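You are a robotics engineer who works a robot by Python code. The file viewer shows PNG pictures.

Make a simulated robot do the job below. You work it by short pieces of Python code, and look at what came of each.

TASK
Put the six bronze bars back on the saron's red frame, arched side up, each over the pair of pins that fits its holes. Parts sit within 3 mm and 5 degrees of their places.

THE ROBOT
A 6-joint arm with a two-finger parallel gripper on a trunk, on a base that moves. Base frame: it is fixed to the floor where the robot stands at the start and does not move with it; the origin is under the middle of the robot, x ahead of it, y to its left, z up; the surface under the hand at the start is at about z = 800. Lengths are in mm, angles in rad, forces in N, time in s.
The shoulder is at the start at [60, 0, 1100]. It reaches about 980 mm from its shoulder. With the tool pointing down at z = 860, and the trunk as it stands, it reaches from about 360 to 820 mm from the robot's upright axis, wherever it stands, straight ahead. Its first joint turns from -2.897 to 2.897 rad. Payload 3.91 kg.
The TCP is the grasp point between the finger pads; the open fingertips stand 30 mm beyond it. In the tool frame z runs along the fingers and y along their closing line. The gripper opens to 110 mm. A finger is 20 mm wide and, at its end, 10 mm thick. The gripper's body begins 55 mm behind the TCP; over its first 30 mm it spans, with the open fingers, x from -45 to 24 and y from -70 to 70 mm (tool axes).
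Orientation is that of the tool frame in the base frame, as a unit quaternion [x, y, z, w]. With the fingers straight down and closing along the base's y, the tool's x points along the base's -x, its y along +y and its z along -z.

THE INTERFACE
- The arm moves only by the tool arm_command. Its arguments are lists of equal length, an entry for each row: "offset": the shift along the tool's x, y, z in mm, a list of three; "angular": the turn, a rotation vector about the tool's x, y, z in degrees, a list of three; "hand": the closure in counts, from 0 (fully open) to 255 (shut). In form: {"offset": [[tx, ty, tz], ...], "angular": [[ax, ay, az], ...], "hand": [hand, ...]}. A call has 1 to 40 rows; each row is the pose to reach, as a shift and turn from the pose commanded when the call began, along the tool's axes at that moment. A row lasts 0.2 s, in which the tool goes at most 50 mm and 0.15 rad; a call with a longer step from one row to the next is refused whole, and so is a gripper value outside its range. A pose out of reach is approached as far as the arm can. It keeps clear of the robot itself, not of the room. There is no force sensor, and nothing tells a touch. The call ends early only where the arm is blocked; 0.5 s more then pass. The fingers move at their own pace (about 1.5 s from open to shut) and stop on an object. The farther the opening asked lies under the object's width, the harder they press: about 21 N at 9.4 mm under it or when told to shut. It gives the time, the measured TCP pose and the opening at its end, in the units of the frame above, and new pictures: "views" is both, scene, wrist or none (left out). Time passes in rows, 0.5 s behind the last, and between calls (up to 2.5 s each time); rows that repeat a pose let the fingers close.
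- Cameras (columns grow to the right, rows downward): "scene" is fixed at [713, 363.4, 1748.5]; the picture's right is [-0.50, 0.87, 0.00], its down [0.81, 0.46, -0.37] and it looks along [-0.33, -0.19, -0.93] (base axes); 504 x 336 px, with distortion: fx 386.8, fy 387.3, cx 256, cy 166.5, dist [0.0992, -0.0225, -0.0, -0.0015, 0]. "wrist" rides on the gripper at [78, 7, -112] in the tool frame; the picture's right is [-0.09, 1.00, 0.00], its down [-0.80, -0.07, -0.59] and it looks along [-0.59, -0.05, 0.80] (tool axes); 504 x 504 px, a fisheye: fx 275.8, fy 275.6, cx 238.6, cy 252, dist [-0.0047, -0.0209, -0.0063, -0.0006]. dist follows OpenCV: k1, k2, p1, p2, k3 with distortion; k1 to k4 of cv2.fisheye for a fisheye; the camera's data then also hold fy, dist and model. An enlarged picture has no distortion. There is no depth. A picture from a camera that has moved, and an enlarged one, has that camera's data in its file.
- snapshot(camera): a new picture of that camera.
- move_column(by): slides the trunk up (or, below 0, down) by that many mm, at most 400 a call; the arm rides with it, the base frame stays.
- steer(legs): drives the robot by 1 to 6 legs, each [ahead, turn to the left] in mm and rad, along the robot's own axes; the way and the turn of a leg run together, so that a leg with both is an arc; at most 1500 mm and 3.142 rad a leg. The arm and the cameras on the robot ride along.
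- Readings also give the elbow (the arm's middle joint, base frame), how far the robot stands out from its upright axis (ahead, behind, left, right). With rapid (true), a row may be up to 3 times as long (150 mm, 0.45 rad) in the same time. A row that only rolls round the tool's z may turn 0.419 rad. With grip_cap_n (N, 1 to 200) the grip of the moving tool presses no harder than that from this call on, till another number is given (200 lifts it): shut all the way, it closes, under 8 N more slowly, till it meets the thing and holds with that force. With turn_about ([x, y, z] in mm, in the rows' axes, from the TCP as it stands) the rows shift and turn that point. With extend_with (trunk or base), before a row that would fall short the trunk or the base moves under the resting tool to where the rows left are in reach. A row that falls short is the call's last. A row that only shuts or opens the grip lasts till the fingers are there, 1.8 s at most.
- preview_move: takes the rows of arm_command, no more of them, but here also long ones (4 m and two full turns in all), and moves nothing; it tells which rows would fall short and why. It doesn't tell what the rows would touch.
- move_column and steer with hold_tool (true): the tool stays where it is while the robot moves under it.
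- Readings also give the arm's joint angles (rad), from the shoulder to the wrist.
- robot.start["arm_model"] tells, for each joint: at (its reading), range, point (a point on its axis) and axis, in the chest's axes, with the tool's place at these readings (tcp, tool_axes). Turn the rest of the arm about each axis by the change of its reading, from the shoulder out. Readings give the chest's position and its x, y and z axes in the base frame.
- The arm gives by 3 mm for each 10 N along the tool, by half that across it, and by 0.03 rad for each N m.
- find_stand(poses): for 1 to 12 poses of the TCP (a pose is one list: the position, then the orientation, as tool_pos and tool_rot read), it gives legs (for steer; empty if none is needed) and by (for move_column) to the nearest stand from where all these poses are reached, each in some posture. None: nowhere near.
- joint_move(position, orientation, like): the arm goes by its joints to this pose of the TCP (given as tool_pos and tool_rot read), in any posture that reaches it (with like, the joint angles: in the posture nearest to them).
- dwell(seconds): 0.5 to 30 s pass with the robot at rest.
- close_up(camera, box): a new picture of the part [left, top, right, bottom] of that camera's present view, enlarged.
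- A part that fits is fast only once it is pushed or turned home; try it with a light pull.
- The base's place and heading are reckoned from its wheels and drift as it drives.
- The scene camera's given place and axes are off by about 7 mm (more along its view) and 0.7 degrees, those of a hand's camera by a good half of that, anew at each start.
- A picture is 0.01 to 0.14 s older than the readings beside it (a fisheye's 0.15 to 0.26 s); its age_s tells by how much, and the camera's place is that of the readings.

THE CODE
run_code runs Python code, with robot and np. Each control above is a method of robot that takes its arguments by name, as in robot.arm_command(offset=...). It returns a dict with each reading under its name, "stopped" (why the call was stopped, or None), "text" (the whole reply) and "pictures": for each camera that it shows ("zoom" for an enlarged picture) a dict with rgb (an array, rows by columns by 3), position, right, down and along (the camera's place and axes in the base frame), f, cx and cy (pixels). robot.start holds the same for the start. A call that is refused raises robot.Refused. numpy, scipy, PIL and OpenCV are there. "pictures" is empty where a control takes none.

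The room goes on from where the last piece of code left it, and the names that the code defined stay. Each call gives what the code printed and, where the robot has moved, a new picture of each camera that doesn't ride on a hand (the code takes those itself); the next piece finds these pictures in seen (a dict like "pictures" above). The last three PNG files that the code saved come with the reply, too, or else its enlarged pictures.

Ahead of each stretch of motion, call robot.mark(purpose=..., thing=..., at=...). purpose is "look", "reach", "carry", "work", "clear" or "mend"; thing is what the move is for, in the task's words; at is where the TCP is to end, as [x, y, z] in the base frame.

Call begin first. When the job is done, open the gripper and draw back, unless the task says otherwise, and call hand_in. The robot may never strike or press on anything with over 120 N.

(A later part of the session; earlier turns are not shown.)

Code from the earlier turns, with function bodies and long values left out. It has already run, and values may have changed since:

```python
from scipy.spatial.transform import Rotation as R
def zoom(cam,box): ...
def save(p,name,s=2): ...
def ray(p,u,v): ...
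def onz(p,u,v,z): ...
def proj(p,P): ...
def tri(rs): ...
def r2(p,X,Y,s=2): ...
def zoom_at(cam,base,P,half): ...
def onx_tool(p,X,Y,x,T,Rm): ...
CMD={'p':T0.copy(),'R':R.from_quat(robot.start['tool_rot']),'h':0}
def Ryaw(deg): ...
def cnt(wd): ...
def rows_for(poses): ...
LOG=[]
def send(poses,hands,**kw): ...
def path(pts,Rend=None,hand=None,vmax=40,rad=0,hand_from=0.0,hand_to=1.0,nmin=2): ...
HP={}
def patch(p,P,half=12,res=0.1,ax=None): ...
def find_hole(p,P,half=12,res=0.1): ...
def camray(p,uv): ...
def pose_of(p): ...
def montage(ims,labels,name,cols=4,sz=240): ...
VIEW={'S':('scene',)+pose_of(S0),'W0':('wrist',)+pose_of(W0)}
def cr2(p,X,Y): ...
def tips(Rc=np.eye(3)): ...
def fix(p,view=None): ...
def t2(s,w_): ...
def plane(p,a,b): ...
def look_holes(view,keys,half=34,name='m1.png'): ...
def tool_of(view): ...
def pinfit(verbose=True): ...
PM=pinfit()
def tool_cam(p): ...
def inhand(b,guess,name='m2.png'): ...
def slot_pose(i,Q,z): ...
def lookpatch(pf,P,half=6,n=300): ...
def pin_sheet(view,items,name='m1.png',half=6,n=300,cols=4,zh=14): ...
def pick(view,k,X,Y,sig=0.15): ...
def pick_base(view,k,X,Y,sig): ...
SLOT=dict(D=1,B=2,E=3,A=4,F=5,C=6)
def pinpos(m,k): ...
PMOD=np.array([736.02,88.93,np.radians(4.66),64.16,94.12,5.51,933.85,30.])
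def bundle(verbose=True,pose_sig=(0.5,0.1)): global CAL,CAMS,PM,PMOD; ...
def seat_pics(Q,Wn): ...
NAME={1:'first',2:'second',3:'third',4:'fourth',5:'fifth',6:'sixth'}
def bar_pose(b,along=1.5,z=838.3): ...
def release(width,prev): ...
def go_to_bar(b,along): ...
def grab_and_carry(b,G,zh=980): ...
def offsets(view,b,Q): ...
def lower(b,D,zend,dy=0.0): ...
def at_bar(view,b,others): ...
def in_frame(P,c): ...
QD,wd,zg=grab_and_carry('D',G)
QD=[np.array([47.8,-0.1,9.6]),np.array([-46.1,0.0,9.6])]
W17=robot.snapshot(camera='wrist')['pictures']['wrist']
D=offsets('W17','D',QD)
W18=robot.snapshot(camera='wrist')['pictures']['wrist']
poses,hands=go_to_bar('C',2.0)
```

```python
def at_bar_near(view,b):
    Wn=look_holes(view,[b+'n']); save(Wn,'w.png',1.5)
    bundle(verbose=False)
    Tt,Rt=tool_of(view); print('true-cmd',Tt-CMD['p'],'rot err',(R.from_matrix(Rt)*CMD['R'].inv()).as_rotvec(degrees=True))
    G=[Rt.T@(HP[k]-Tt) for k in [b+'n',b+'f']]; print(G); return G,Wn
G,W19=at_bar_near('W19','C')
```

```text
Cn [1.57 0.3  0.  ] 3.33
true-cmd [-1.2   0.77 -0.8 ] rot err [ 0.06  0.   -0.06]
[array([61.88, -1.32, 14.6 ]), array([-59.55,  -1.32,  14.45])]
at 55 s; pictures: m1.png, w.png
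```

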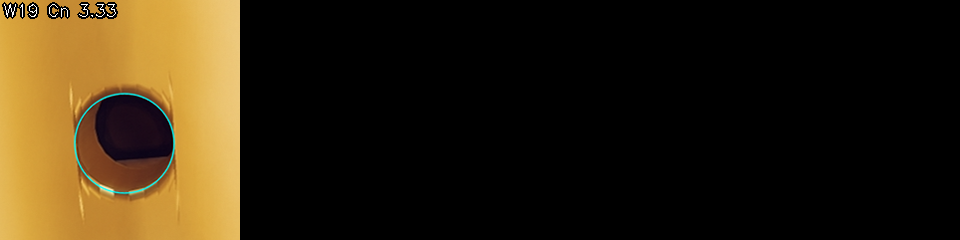

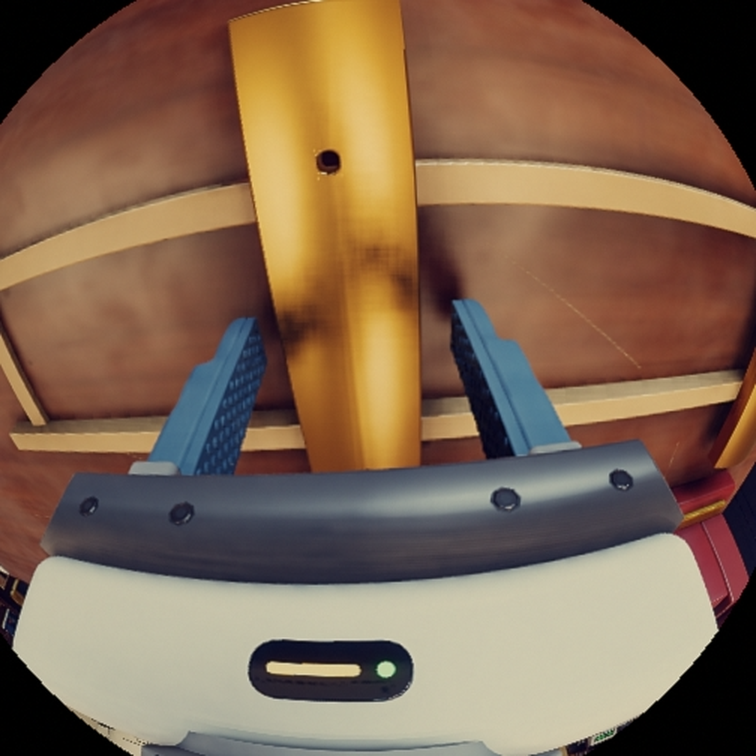

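```python
def near_hole(P,name='m3.png'):
    Wn=robot.snapshot(camera='wrist')['pictures']['wrist']
    z=zoom_at('wrist',tool_cam(Wn),P,34); uv,rad,vis,Pq=find_hole(tool_cam(z),P,half=8,res=1/15)
    montage([vis[::-1]],['near'],name,cols=1); print('near hole in hand',Pq,rad); return Pq,Wn
def grab_and_carry2(b,G,zh=980):
    i=SLOT[b]; s=np.linalg.norm(HP[b+'f']-HP[b+'n'])
    p,Rr=slot_pose(i,[np.array([g[0],0,g[2]]) for g in G],zh)
    off,ang=rows_for([(np.r_[p[:2],z],Rr) for z in (1000,zh,930)])
    t=robot.preview_move(offset=off,angular=ang,hand=[CMD['h']]*3)['text']; print(t); assert 'every row is in reach' in t
    robot.mark(purpose='reach',thing=f'bronze bar for the {NAME[i]} pair of pins',at=CMD['p'].tolist())
    r=send([(CMD['p'],CMD['R'])],[255]); wd=r['gripper_width']; zg=CMD['p'][2]
    assert 36<wd<50, wd
    Pq,Wg=near_hole(np.array([G[0][0],0,G[0][2]-0.8]))
    Q=[Pq,Pq+[-s,0.15,0]]
    p,Rr=slot_pose(i,Q,zh); p+=[0.3,0.6,0]
    robot.mark(purpose='carry',thing=f'bronze bar for the {NAME[i]} pair of pins',at=[p[0],p[1],zg+93])
    c0=CMD['p'].copy()
    r=send(*path([[c0[0],c0[1],1000],[p[0],p[1],1000],p],Rr,255,vmax=42,rad=[100,30]))
    return Q,wd,zg,Wg
QC,wd,zg,Wg=grab_and_carry2('C',G); print(LOG[-1][1]['text'])
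```

```text
every row is in reach
t 56.4 stopped None pos [488.6, 190.9, 839.2] err [-0.7  0.1  0.9] rot err deg [-0.12, 0.22, -0.06] width 47.0
near hole in hand [61.91 -0.13 13.8 ] 3.332414255708339
t 60.8 stopped None pos [710.6, 408.1, 980.7] err [0.4 0.1 0.7] rot err deg [-0.12, 0.22, 0.06] width 47.0
clock: 60.8
tool_pos: [710.6, 408.1, 980.7]
tool_rot: [-0.04, 0.999, -0.001, -0.002]
gripper_width: 47.0
joint angles: [-0.562, 1.318, 0.0, 0.293, 0.0, 1.534, 0.482]
elbow: [394.0, 209.8, 1159.6]
joints allow a turn about the tool's z of: [2.443, -3.491]
trunk travel left (down, up): [-525.0, 85.0]
robot x, y, heading: [-1.0, 0.3, 0.001]
stands out: [765.0, 260.0, 467.0, 263.0]
chest position: [1.7, 1.2, 1100.3]
chest axes: [[1.0, 0.0, -0.0012], [0.0, 1.0, -0.0006], [0.0012, 0.0006, 1.0]]
at 61 s; pictures: scene, m3.png
```

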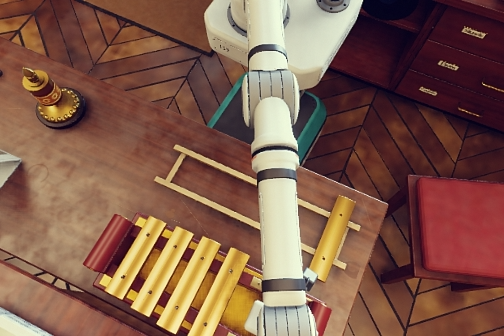

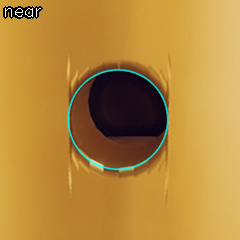

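```python
print(QC)
Pq,W20=near_hole(QC[0],'m2.png'); save(np.hstack([Wg['rgb'],W20['rgb']]),'w.png',1.5); VIEW['W20']=('wrist',)+pose_of(W20); WNOW=W20
pin_sheet('W20',{k+'t':(PM[k],None) for k in ['n5','n4','f4','f3','f2','f1']},cols=3)
```

```text
[array([61.91, -0.13, 13.8 ]), array([-59.53,   0.02,  13.8 ])]
near hole in hand [62.17 -0.08 13.8 ] 3.5459194728370833
Traceback (most recent call last):
  File "code52", line 4, in <module>
    pin_sheet('W20',{k+'t':(PM[k],None) for k in ['n5','n4','f4','f3','f2','f1']},cols=3)
    ~~~~~~~~~^^^^^^^^^^^^^^^^^^^^^^^^^^^^^^^^^^^^^^^^^^^^^^^^^^^^^^^^^^^^^^^^^^^^^^^^^^^^
  File "code19", line 12, in pin_sheet
    if z is None: z=zoom_at('wrist',fix(WNOW),P,zh) if view!='S' else zoom_at('scene',fix(S0),P,zh)
                    ~~~~~~~^^^^^^^^^^^^^^^^^^^^^^^^
  File "code6", line 7, in zoom_at
    return zoom(cam,np.round(b))
  File "code2", line 5, in zoom
    return robot.close_up(camera=cam,box=[int(b) for b in box])['pictures']['zoom']
           ~~~~~~~~~~~~~~^^^^^^^^^^^^^^^^^^^^^^^^^^^^^^^^^^^^^^
Refused: -13 is not a number from 0 to 504
at 61 s; pictures: m2.png, w.png
```

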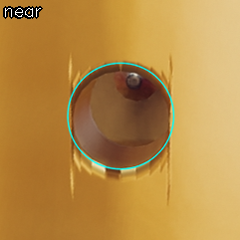

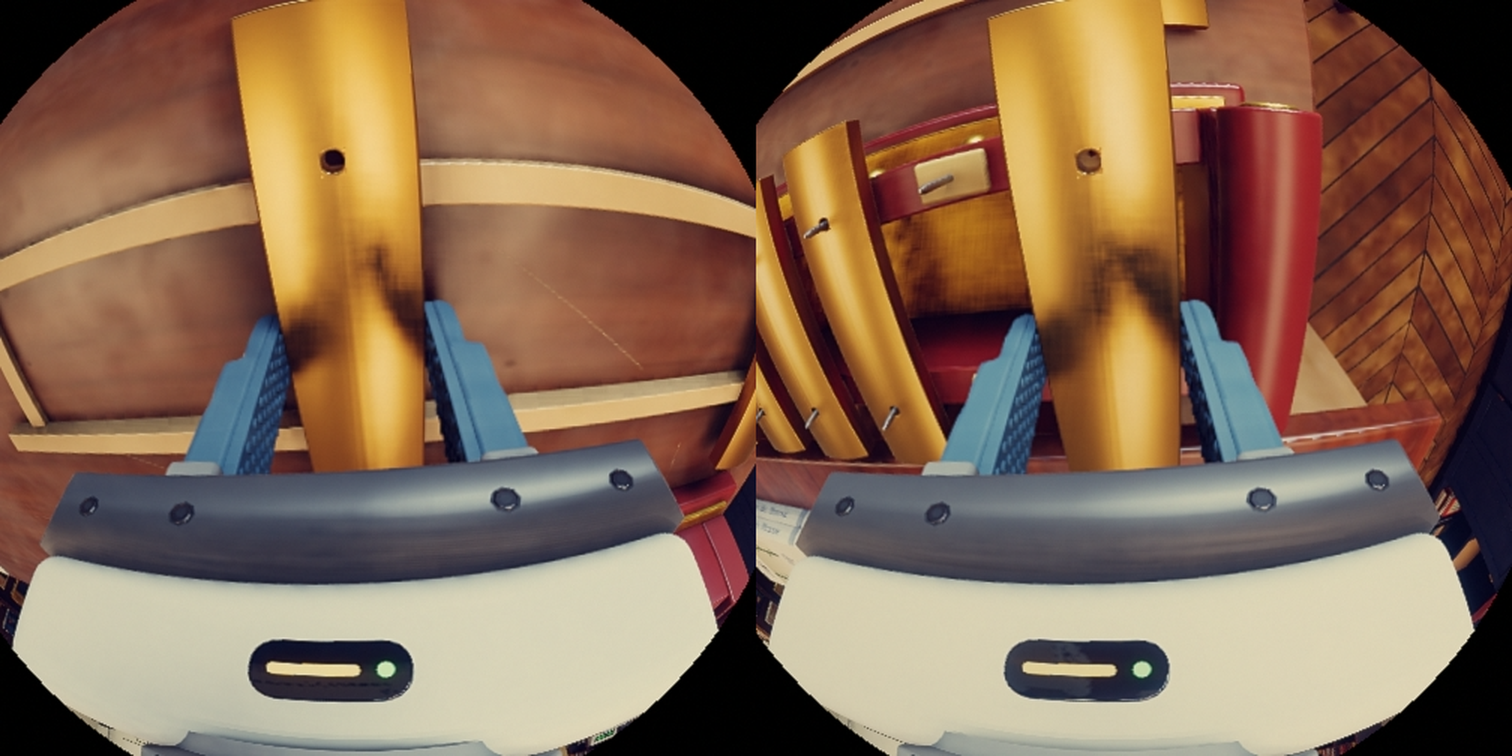

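```python
it={k+'t':(PM[k],None) for k in ['n6','n5','n4','f4','f3']}; it['n5b']=(pinpos(PMOD,'n5b'),None)
pin_sheet('W20',it,cols=3)
```

```text
at 61 s; pictures: m1.png
```

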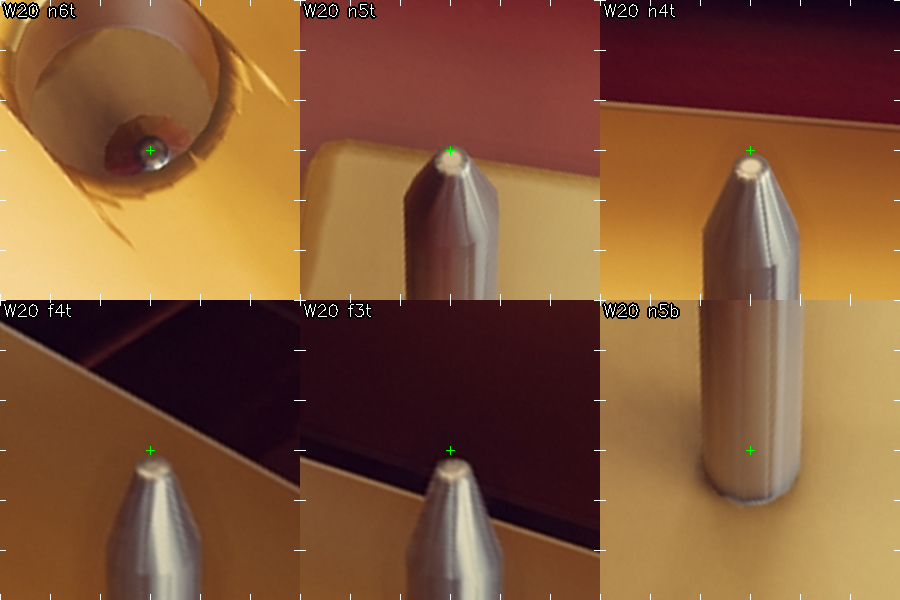

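```python
for k,(X,Y) in dict(n6t=(152,153),n5t=(451,161),n4t=(751,167),f4t=(154,469),f3t=(454,468)).items(): pick('W20',k,X,Y,0.08)
pick_base('W20','n5b',751,503,0.15)
QC=[np.array([62.0,-0.1,13.6]),np.array([-59.45,0.0,13.6])]
D=offsets('W20','C',QC)
```

```text
true-cmd [ 0.16  0.46 -0.81] rot err [-0.06  0.23 -0.01]
res [0.04 0.03 0.06 0.06 0.04 0.07]
n6 hole [648.47 403.5  965.84] pin [648.16 402.4  934.94] diff [ -0.31  -1.1  -30.91]
f6 hole [769.54 413.16 965.34] pin [769.14 412.12 934.94] diff [ -0.4   -1.03 -30.41]
at 61 s; pictures: none, as the robot has not moved
```

```python
r=lower('C',D+[0.3,0,0],zg+93,dy=0.3)
```

```text
t 63.0 stopped None pos [710.1, 407.2, 932.9] err [-0.  -0.1  1.6] rot err deg [-0.12, 0.22, 0.06] width 47.0
at 63 s; pictures: scene
```

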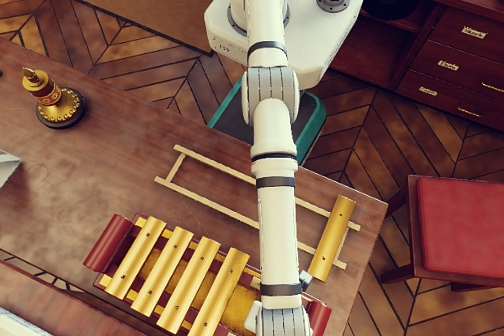

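```python
W21=robot.snapshot(camera='wrist')['pictures']['wrist']; save(np.hstack([W20['rgb'],W21['rgb']]),'w.png',1.5); seat_pics(QC,W21)
WNOW=W21; VIEW['W21']=('wrist',)+pose_of(W21)
pin_sheet('W21',{k+'t':(PM[k],None) for k in ['n6','n5','f4','f3']},cols=4)
```

```text
at 63 s; pictures: w.png, m2.png, m1.png
```

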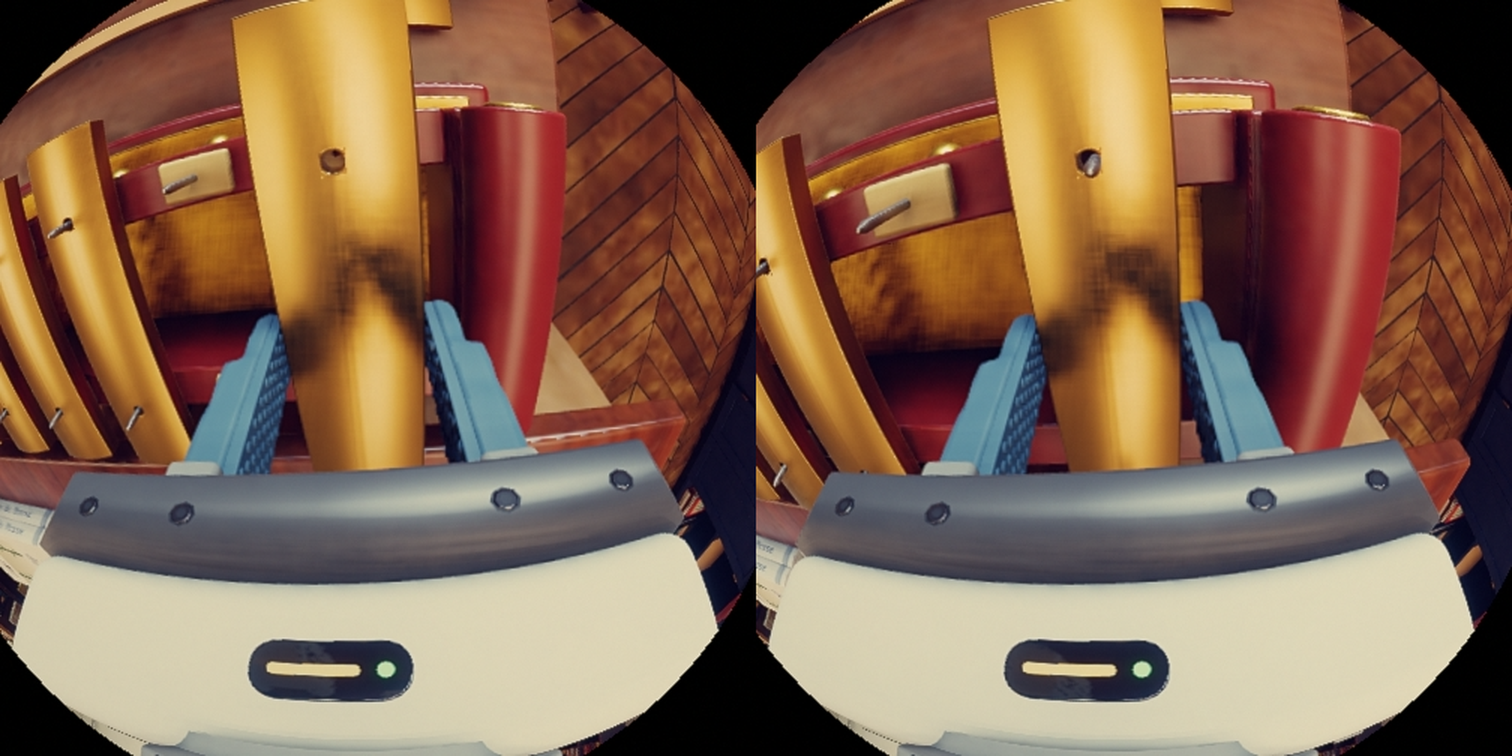

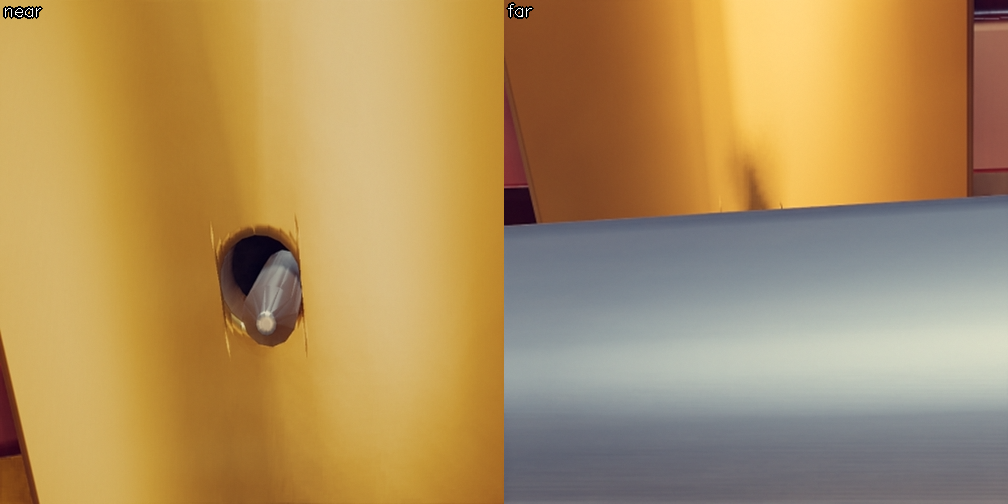

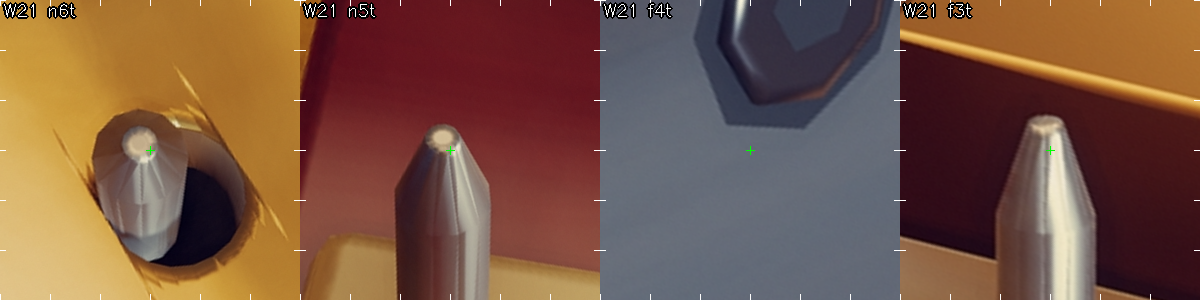

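```python
for k,(X,Y) in dict(n6t=(140,145),n5t=(442,138),f3t=(1045,123)).items(): pick('W21',k,X,Y,0.08)
D=offsets('W21','C',QC)
assert D[:,2].min()>15.5
r=release(wd,'C')
W22=robot.snapshot(camera='wrist')['pictures']['wrist']; seat_pics(QC,W22)
poses,hands=go_to_bar('F',2.0)
r=send(poses,hands)
```

```text
true-cmd [-1.   -1.19  0.79] rot err [ 0.09  0.11 -0.03]
res [0.04 0.05 0.02]
n6 hole [647.29 401.14 918.6 ] pin [648.21 402.43 935.  ] diff [ 0.92  1.3  16.4 ]
f6 hole [768.36 410.76 918.39] pin [769.2  412.15 935.  ] diff [ 0.85  1.39 16.61]
t 64.4 stopped None pos [710.3, 406.9, 931.3] err [ 0.2 -0.4  0. ] rot err deg [-0.12, 0.22, 0.17] width 54.8
t 67.8 stopped None pos [471.1, 435.1, 838.5] err [ 1.5 -0.9  0.2] rot err deg [0.0, -0.11, -0.08] width 67.8
at 68 s; pictures: scene, m2.png
```

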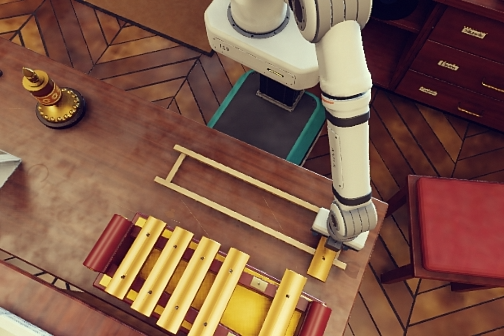

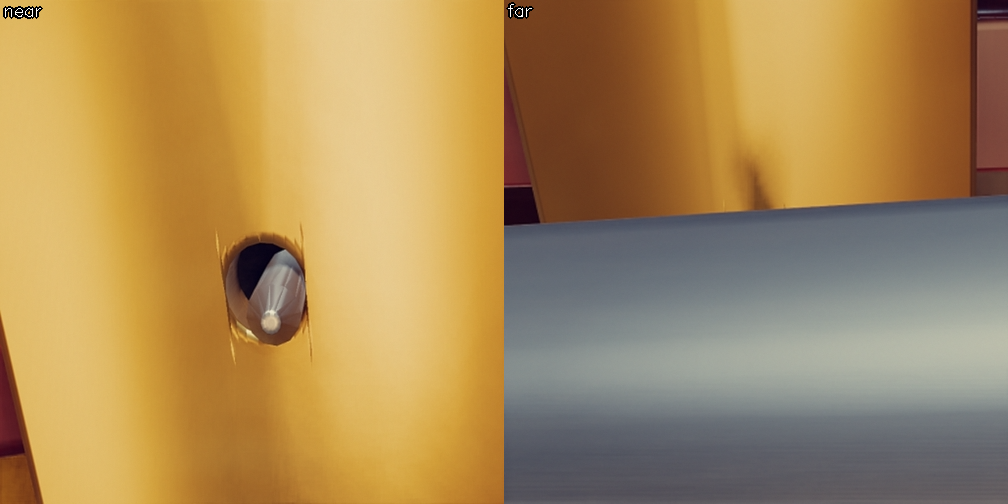

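```python
G,W23=at_bar_near('W23','F')
```

```text
Fn [-0.53  0.54  0.  ] 3.52
true-cmd [ 0.73 -0.61 -1.05] rot err [ 0.07 -0.07  0.02]
[array([61.18,  0.39, 13.7 ]), array([-54.78,   0.24,  13.84])]
at 68 s; pictures: m1.png, w.png
```

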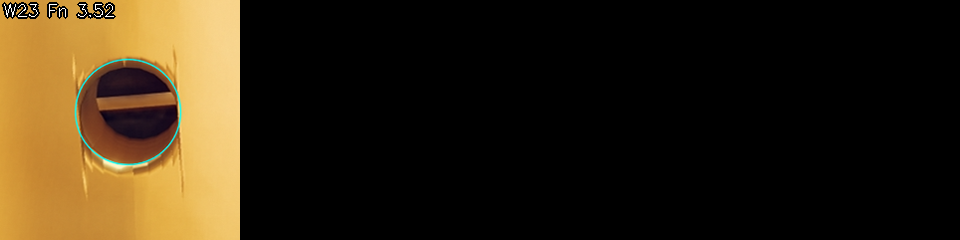

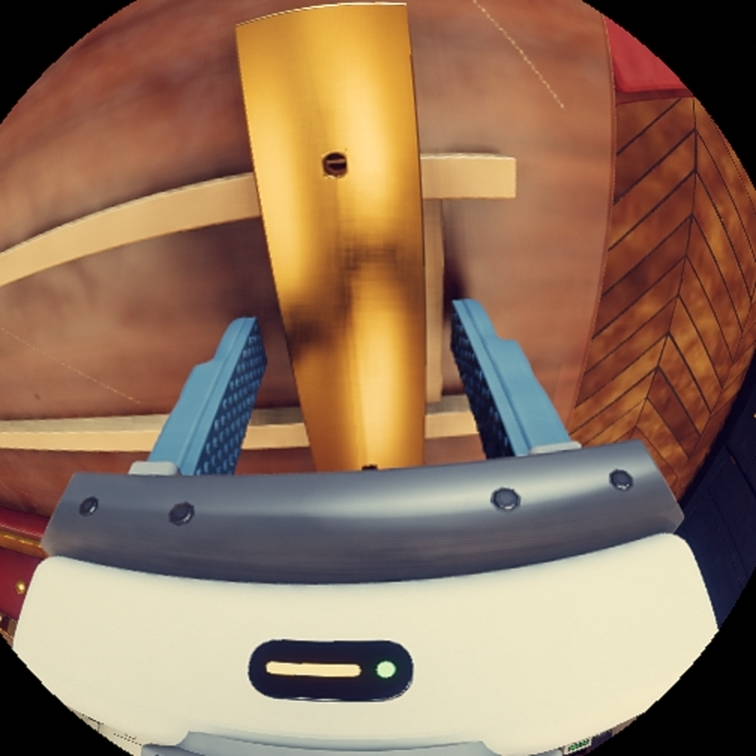

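```python
XZ=zoom('wrist',[255,95,355,295]); save(XZ,'t1.png')
SX=zoom('scene',[140,135,230,195]); save(SX,'t2.png')
save(W19,'t3.png')
```

```text
at 68 s; pictures: t1.png, t2.png, t3.png
```

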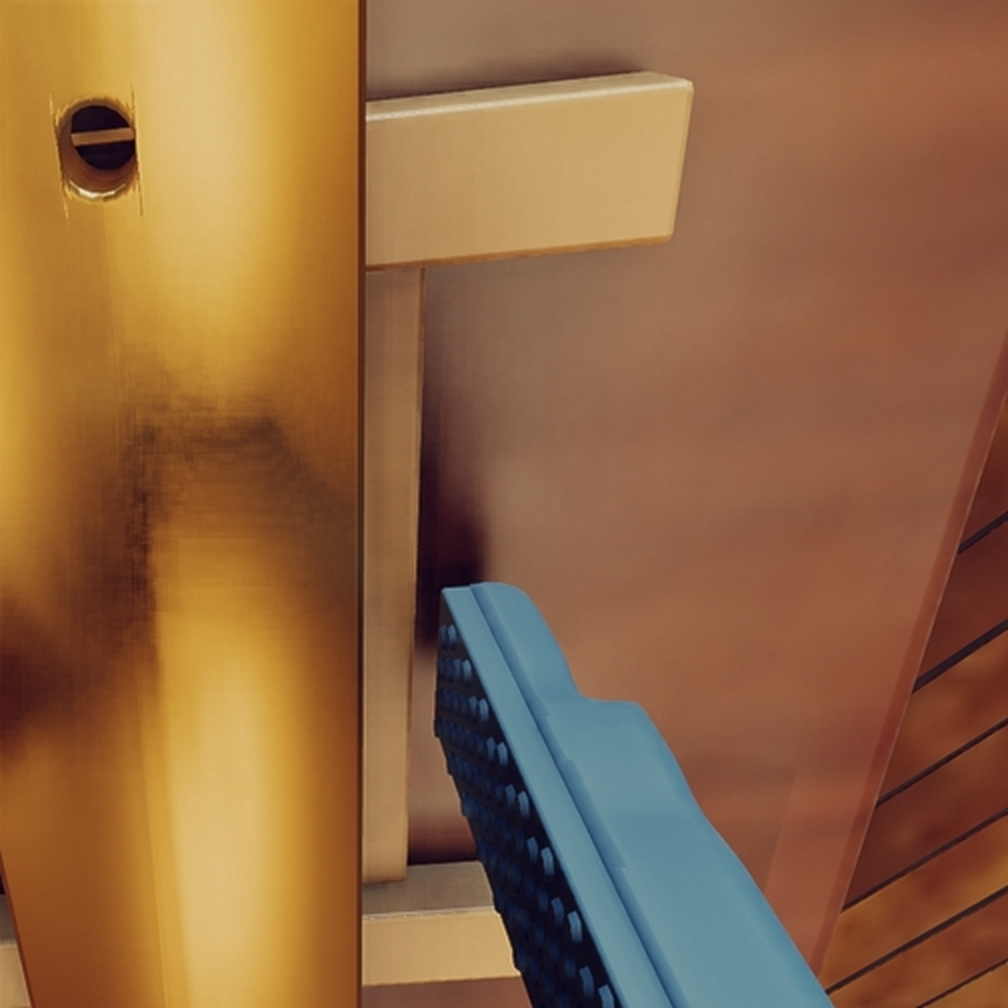

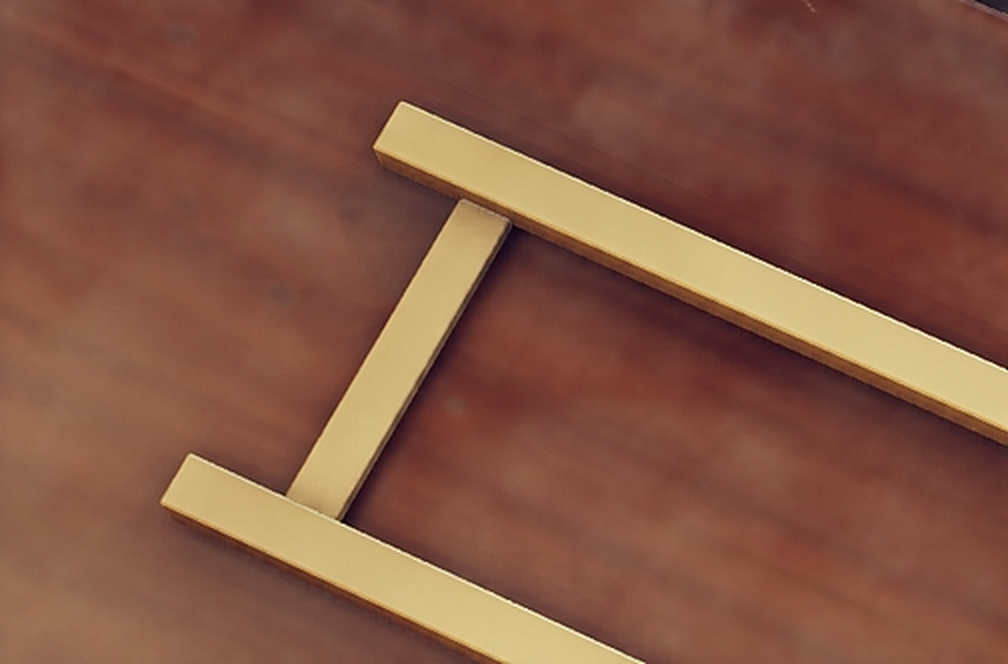

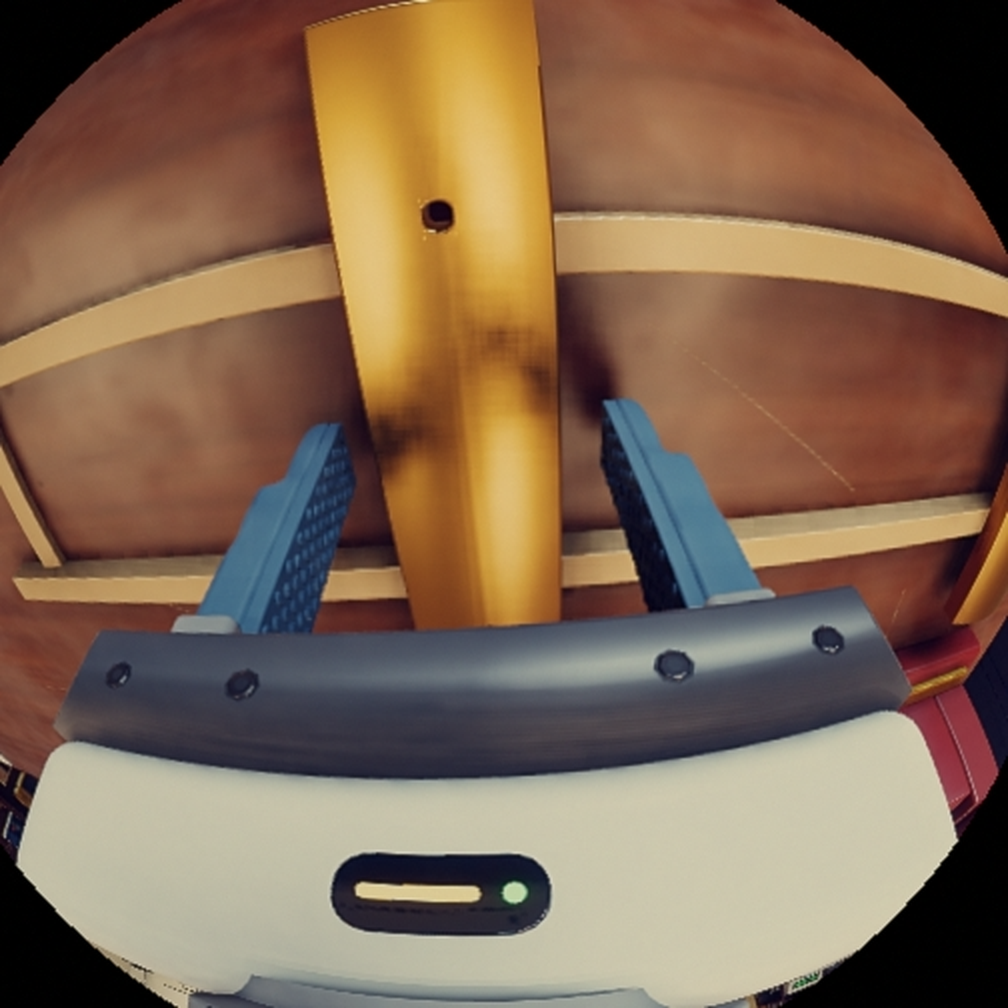

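```python
QF,wd,zg,Wg=grab_and_carry2('F',G)
```

```text
every row is in reach
t 69.0 stopped None pos [471.1, 435.4, 838.3] err [ 1.5 -0.6  0. ] rot err deg [0.0, -0.11, -0.08] width 45.9
near hole in hand [61.42 -0.17 12.9 ] 3.4705652494602175
t 73.1 stopped None pos [717.0, 344.1, 980.2] err [-0.6 -0.5  0.2] rot err deg [0.0, -0.11, -0.05] width 45.9
at 73 s; pictures: scene, m3.png
```

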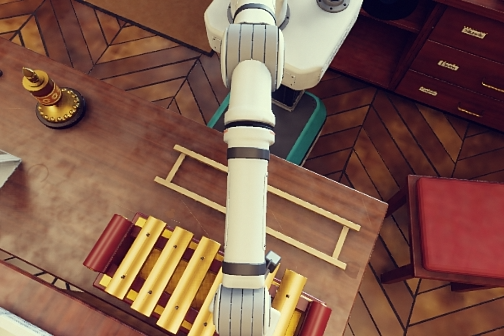

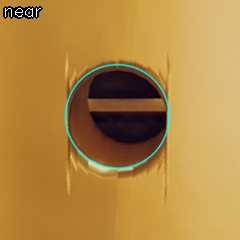

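```python
print(QF)
Q2,W24=inhand('F',QF); save(np.hstack([Wg['rgb'],W24['rgb']]),'w.png',1.5); VIEW['W24']=('wrist',)+pose_of(W24); WNOW=W24
pin_sheet('W24',{k+'t':(PM[k],None) for k in ['n6','n4','n3','f3','f2','f6']},cols=3)
```

```text
[array([61.42, -0.17, 12.9 ]), array([-54.54,  -0.02,  12.9 ])]
in hand at guessed z [61.53 -0.14 12.9 ] [-55.07   0.17  12.9 ] | level fit [61.59 -0.09 12.28] [-54.37   0.21  12.28]
at 73 s; pictures: m2.png, w.png, m1.png
```

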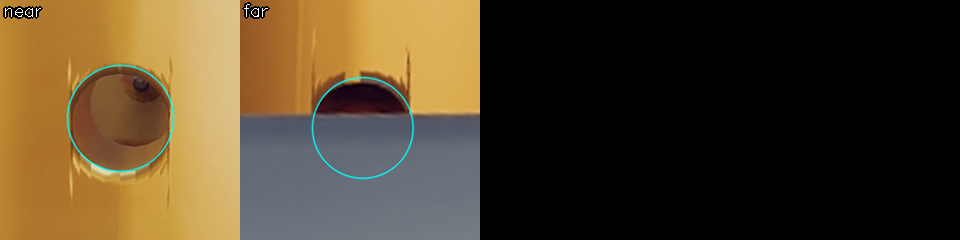

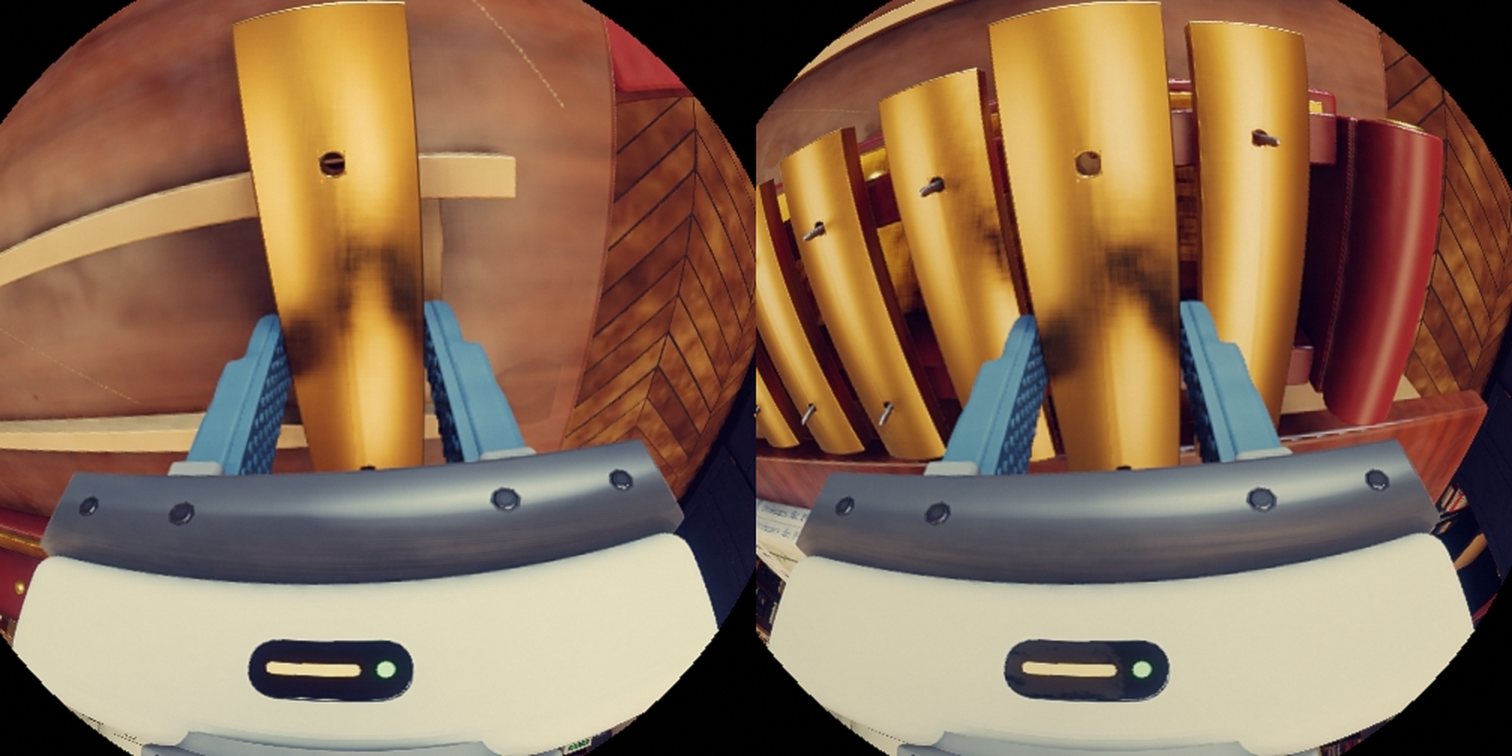

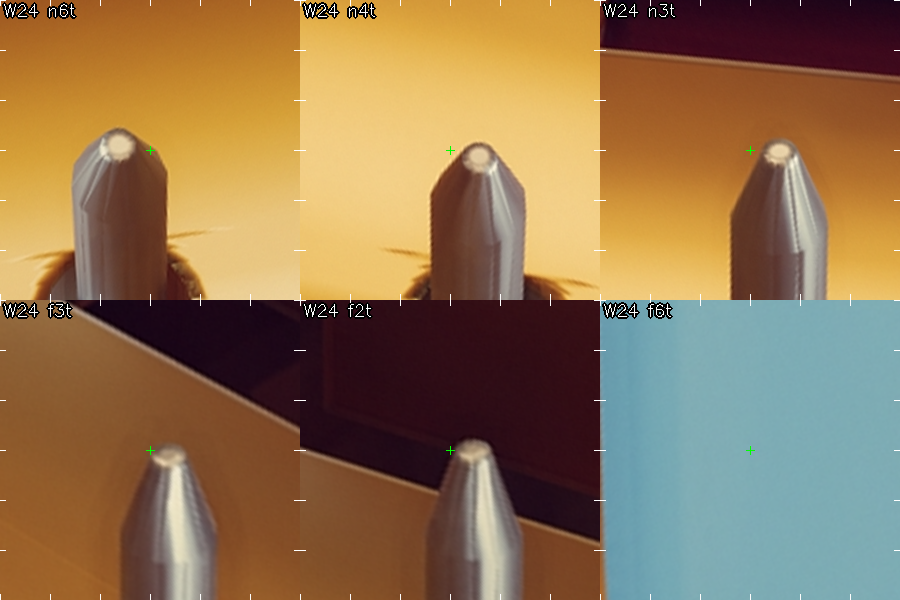

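```python
for k,(X,Y) in dict(n6t=(119,146),n4t=(478,157),n3t=(779,152),f3t=(169,456),f2t=(474,449)).items(): pick('W24',k,X,Y,0.08)
QF=[np.array([61.45,-0.13,12.7]),np.array([-54.5,0.1,12.7])]
D=offsets('W24','F',QF)
```

```text
true-cmd [-0.5  -0.25 -1.83] rot err [ 0.04 -0.02 -0.03]
res [0.04 0.02 0.05 0.01 0.04]
n5 hole [655.82 339.39 965.44] pin [655.95 338.95 934.98] diff [  0.13  -0.43 -30.46]
f5 hole [771.4  348.69 965.49] pin [771.47 348.27 934.98] diff [  0.07  -0.41 -30.51]
at 73 s; pictures: none, as the robot has not moved
```

```python
r=lower('F',D+[0.1,0,0],zg+92.6,dy=0.6)
```

```text
t 75.2 stopped None pos [716.9, 343.0, 932.3] err [-0.9 -1.7  1.4] rot err deg [0.0, -0.11, -0.05] width 45.9
at 75 s; pictures: scene
```

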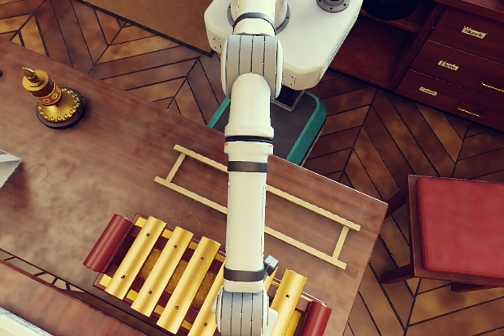

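```python
W25=robot.snapshot(camera='wrist')['pictures']['wrist']; save(W25,'w.png',1.5); seat_pics(QF,W25)
WNOW=W25; VIEW['W25']=('wrist',)+pose_of(W25)
pin_sheet('W25',{k+'t':(PM[k],None) for k in ['n6','n5','n4','f2']},cols=4)
```

```text
at 75 s; pictures: w.png, m2.png, m1.png
```

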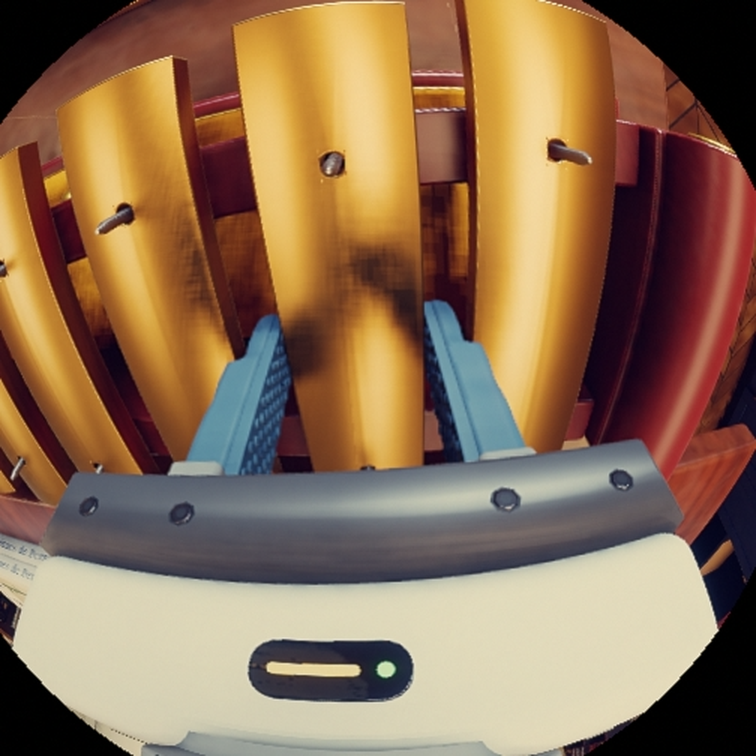

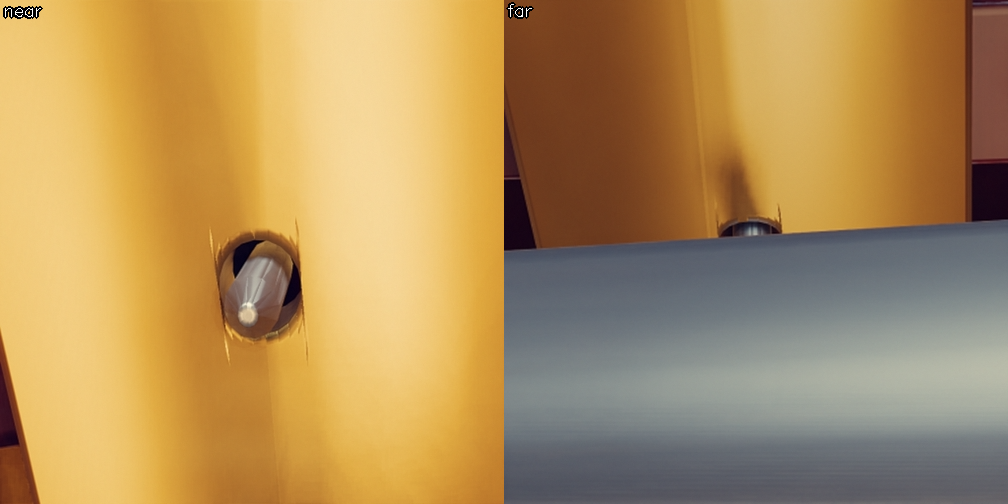

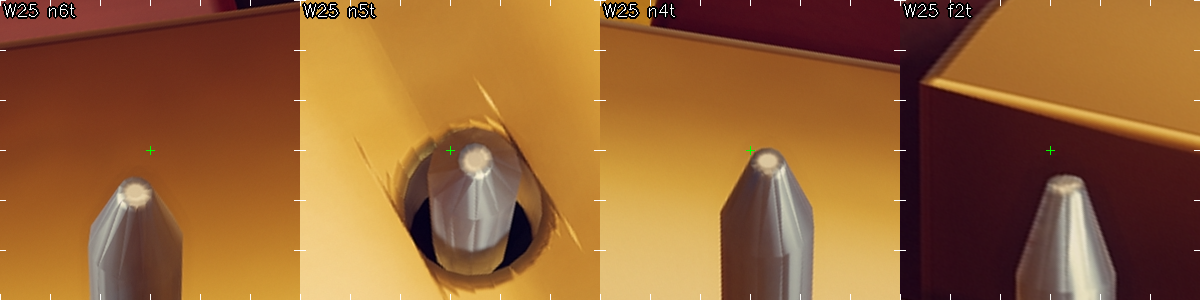

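```python
for k,(X,Y) in dict(n6t=(135,193),n5t=(476,160),n4t=(767,161),f2t=(1066,184)).items(): pick('W25',k,X,Y,0.08)
D=offsets('W25','F',QF)
assert D[:,2].min()>15
r=release(wd-1.5,'F')
W26=robot.snapshot(camera='wrist')['pictures']['wrist']; seat_pics(QF,W26)
c0=CMD['p'].copy(); end=[610,270,1075]
robot.mark(purpose='clear',thing='saron with its six bronze bars',at=end)
poses,hands=path([[c0[0],c0[1],1025],end],None,0,vmax=40,rad=50)
hands=[0 if p[2]>985 else CMD['h'] for p,_ in poses]
r=send(poses,hands)
```

```text
true-cmd [-0.75 -0.98  0.31] rot err [-0.05  0.03 -0.03]
res [0.05 0.04 0.02 0.01]
n5 hole [655.76 338.81 918.54] pin [655.89 338.88 934.91] diff [ 0.14  0.07 16.37]
f5 hole [771.33 348.12 918.48] pin [771.39 348.21 934.91] diff [ 0.06  0.09 16.43]
t 76.8 stopped None pos [716.8, 342.8, 932.1] err [-1.  -1.9  1.2] rot err deg [0.0, -0.11, -0.16] width 52.1
t 79.1 stopped None pos [609.9, 270.6, 1075.7] err [-0.1  0.6  0.7] rot err deg [0.0, -0.11, -0.16] width 109.8
at 79 s; pictures: scene, m2.png
```

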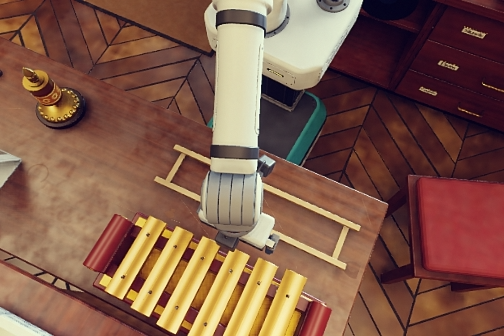

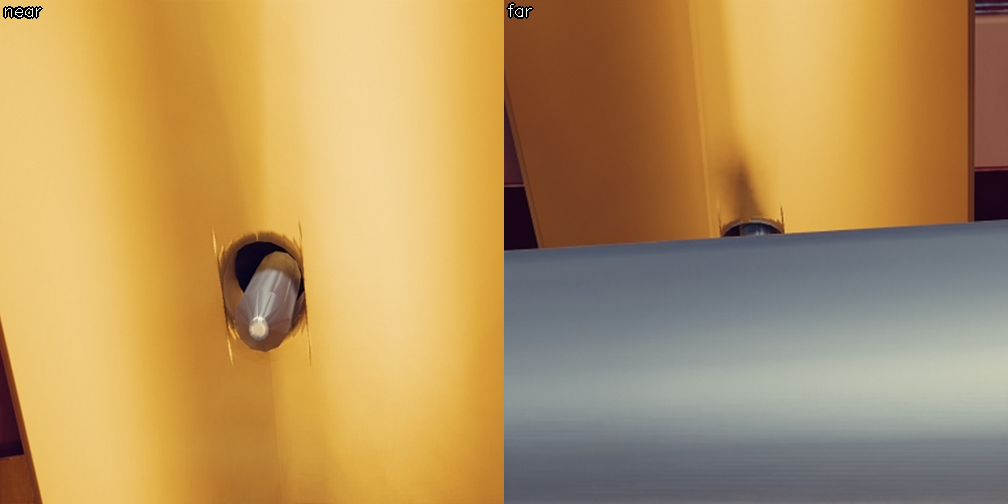

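```python
W27=robot.snapshot(camera='wrist')['pictures']['wrist']; save(W27,'w.png')
save(zoom('scene',[75,190,345,336]),'t1.png')
ims=[];lb=[]
th={b:HP[b+'n'][2]-809.8 for b in SLOT}; zp=PMOD[6]-PMOD[7]
for s in 'nf':
    for b,i in sorted(SLOT.items(),key=lambda t:t[1]):
        k=s+str(i); P=PM[k].copy(); P[2]=zp+th[b]+4
        z=zoom_at('wrist',fix(W27),P,20); im,_=lookpatch(fix(z),P,16,250); ims.append(im);lb.append(k)
montage(ims,lb,'m1.png',cols=6,sz=250)
```

```text
at 79 s; pictures: w.png, t1.png, m1.png
```

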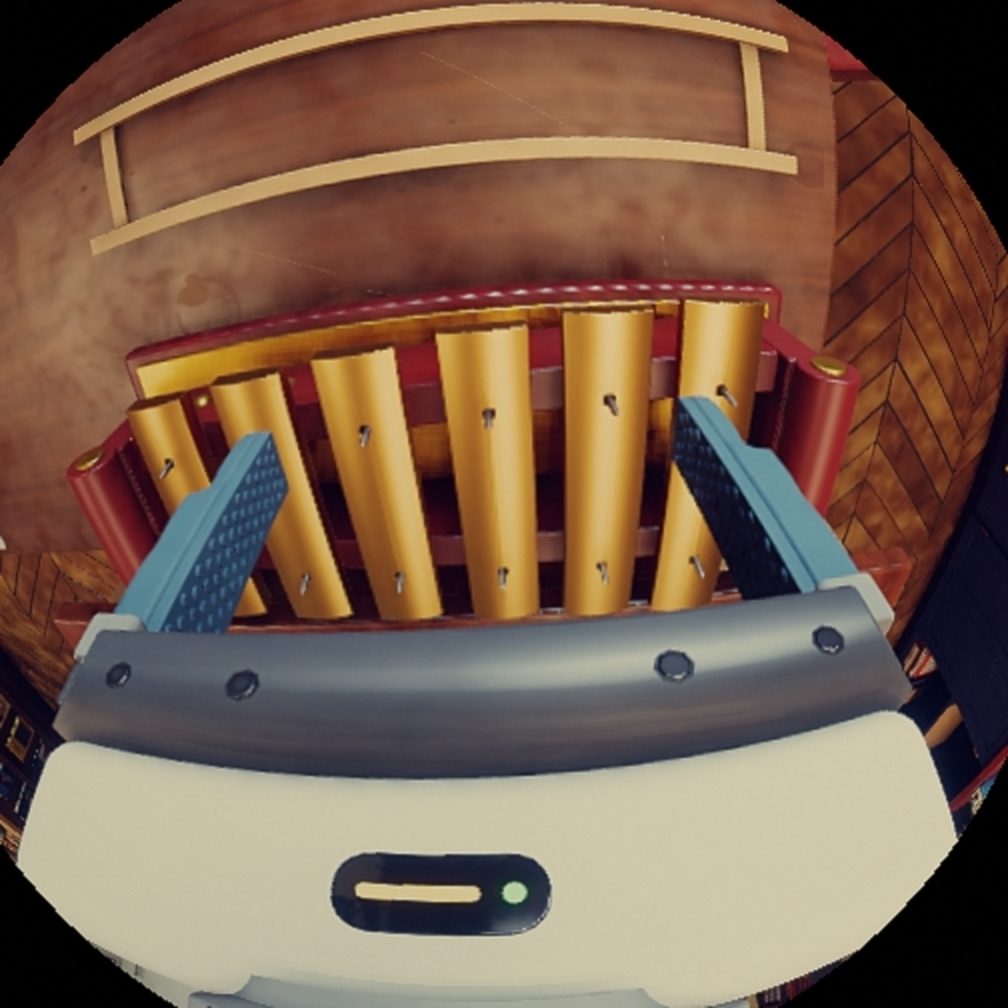

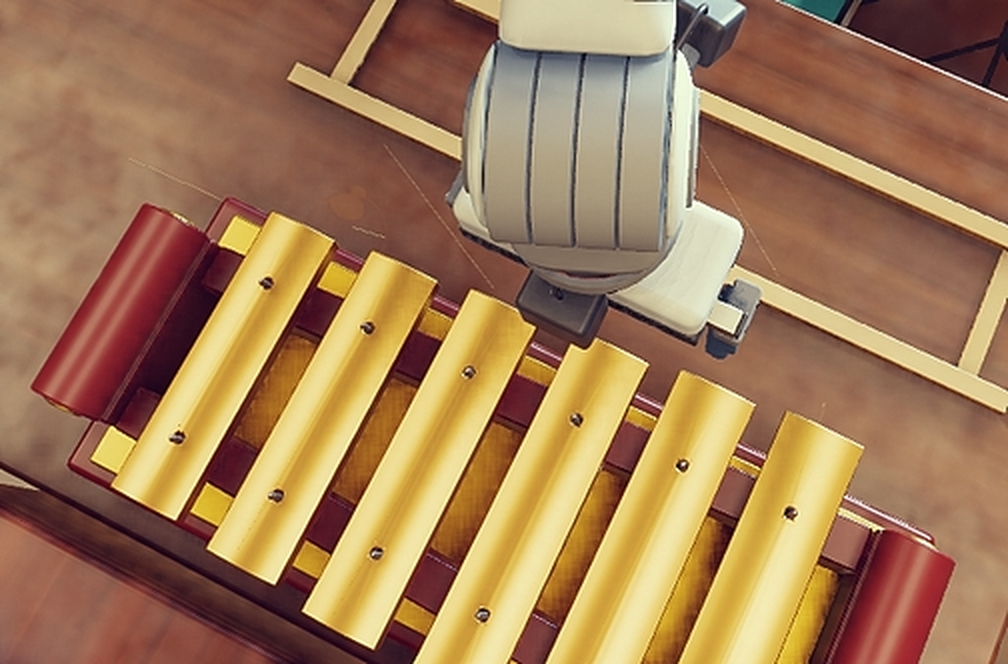

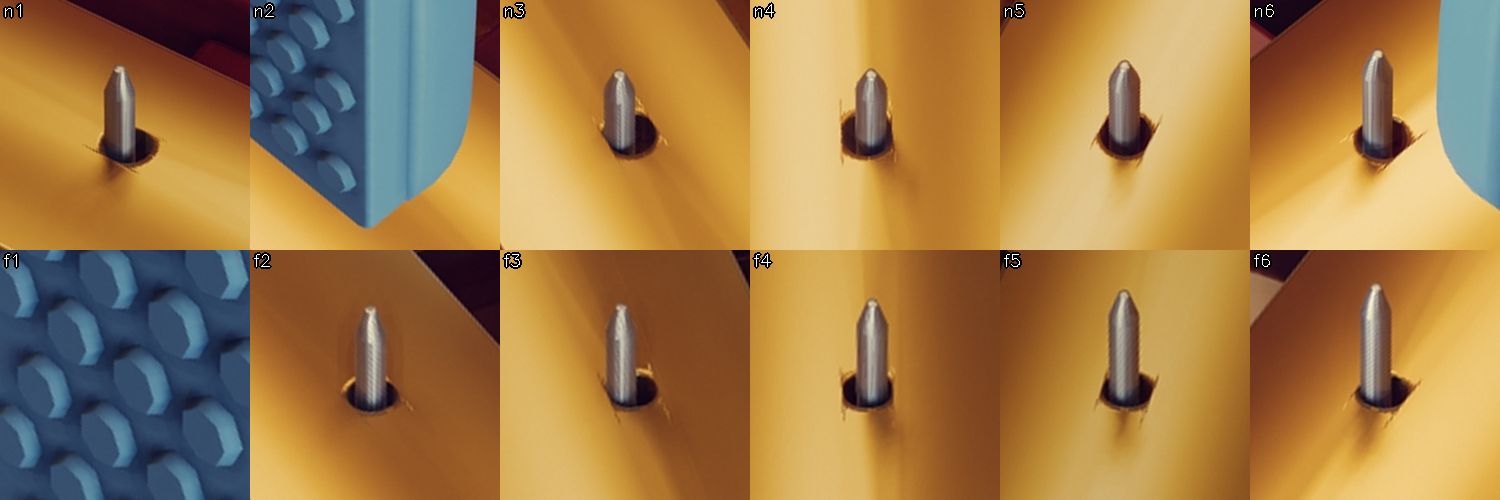

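Request:
hand_in()

```text
Handed in.
```

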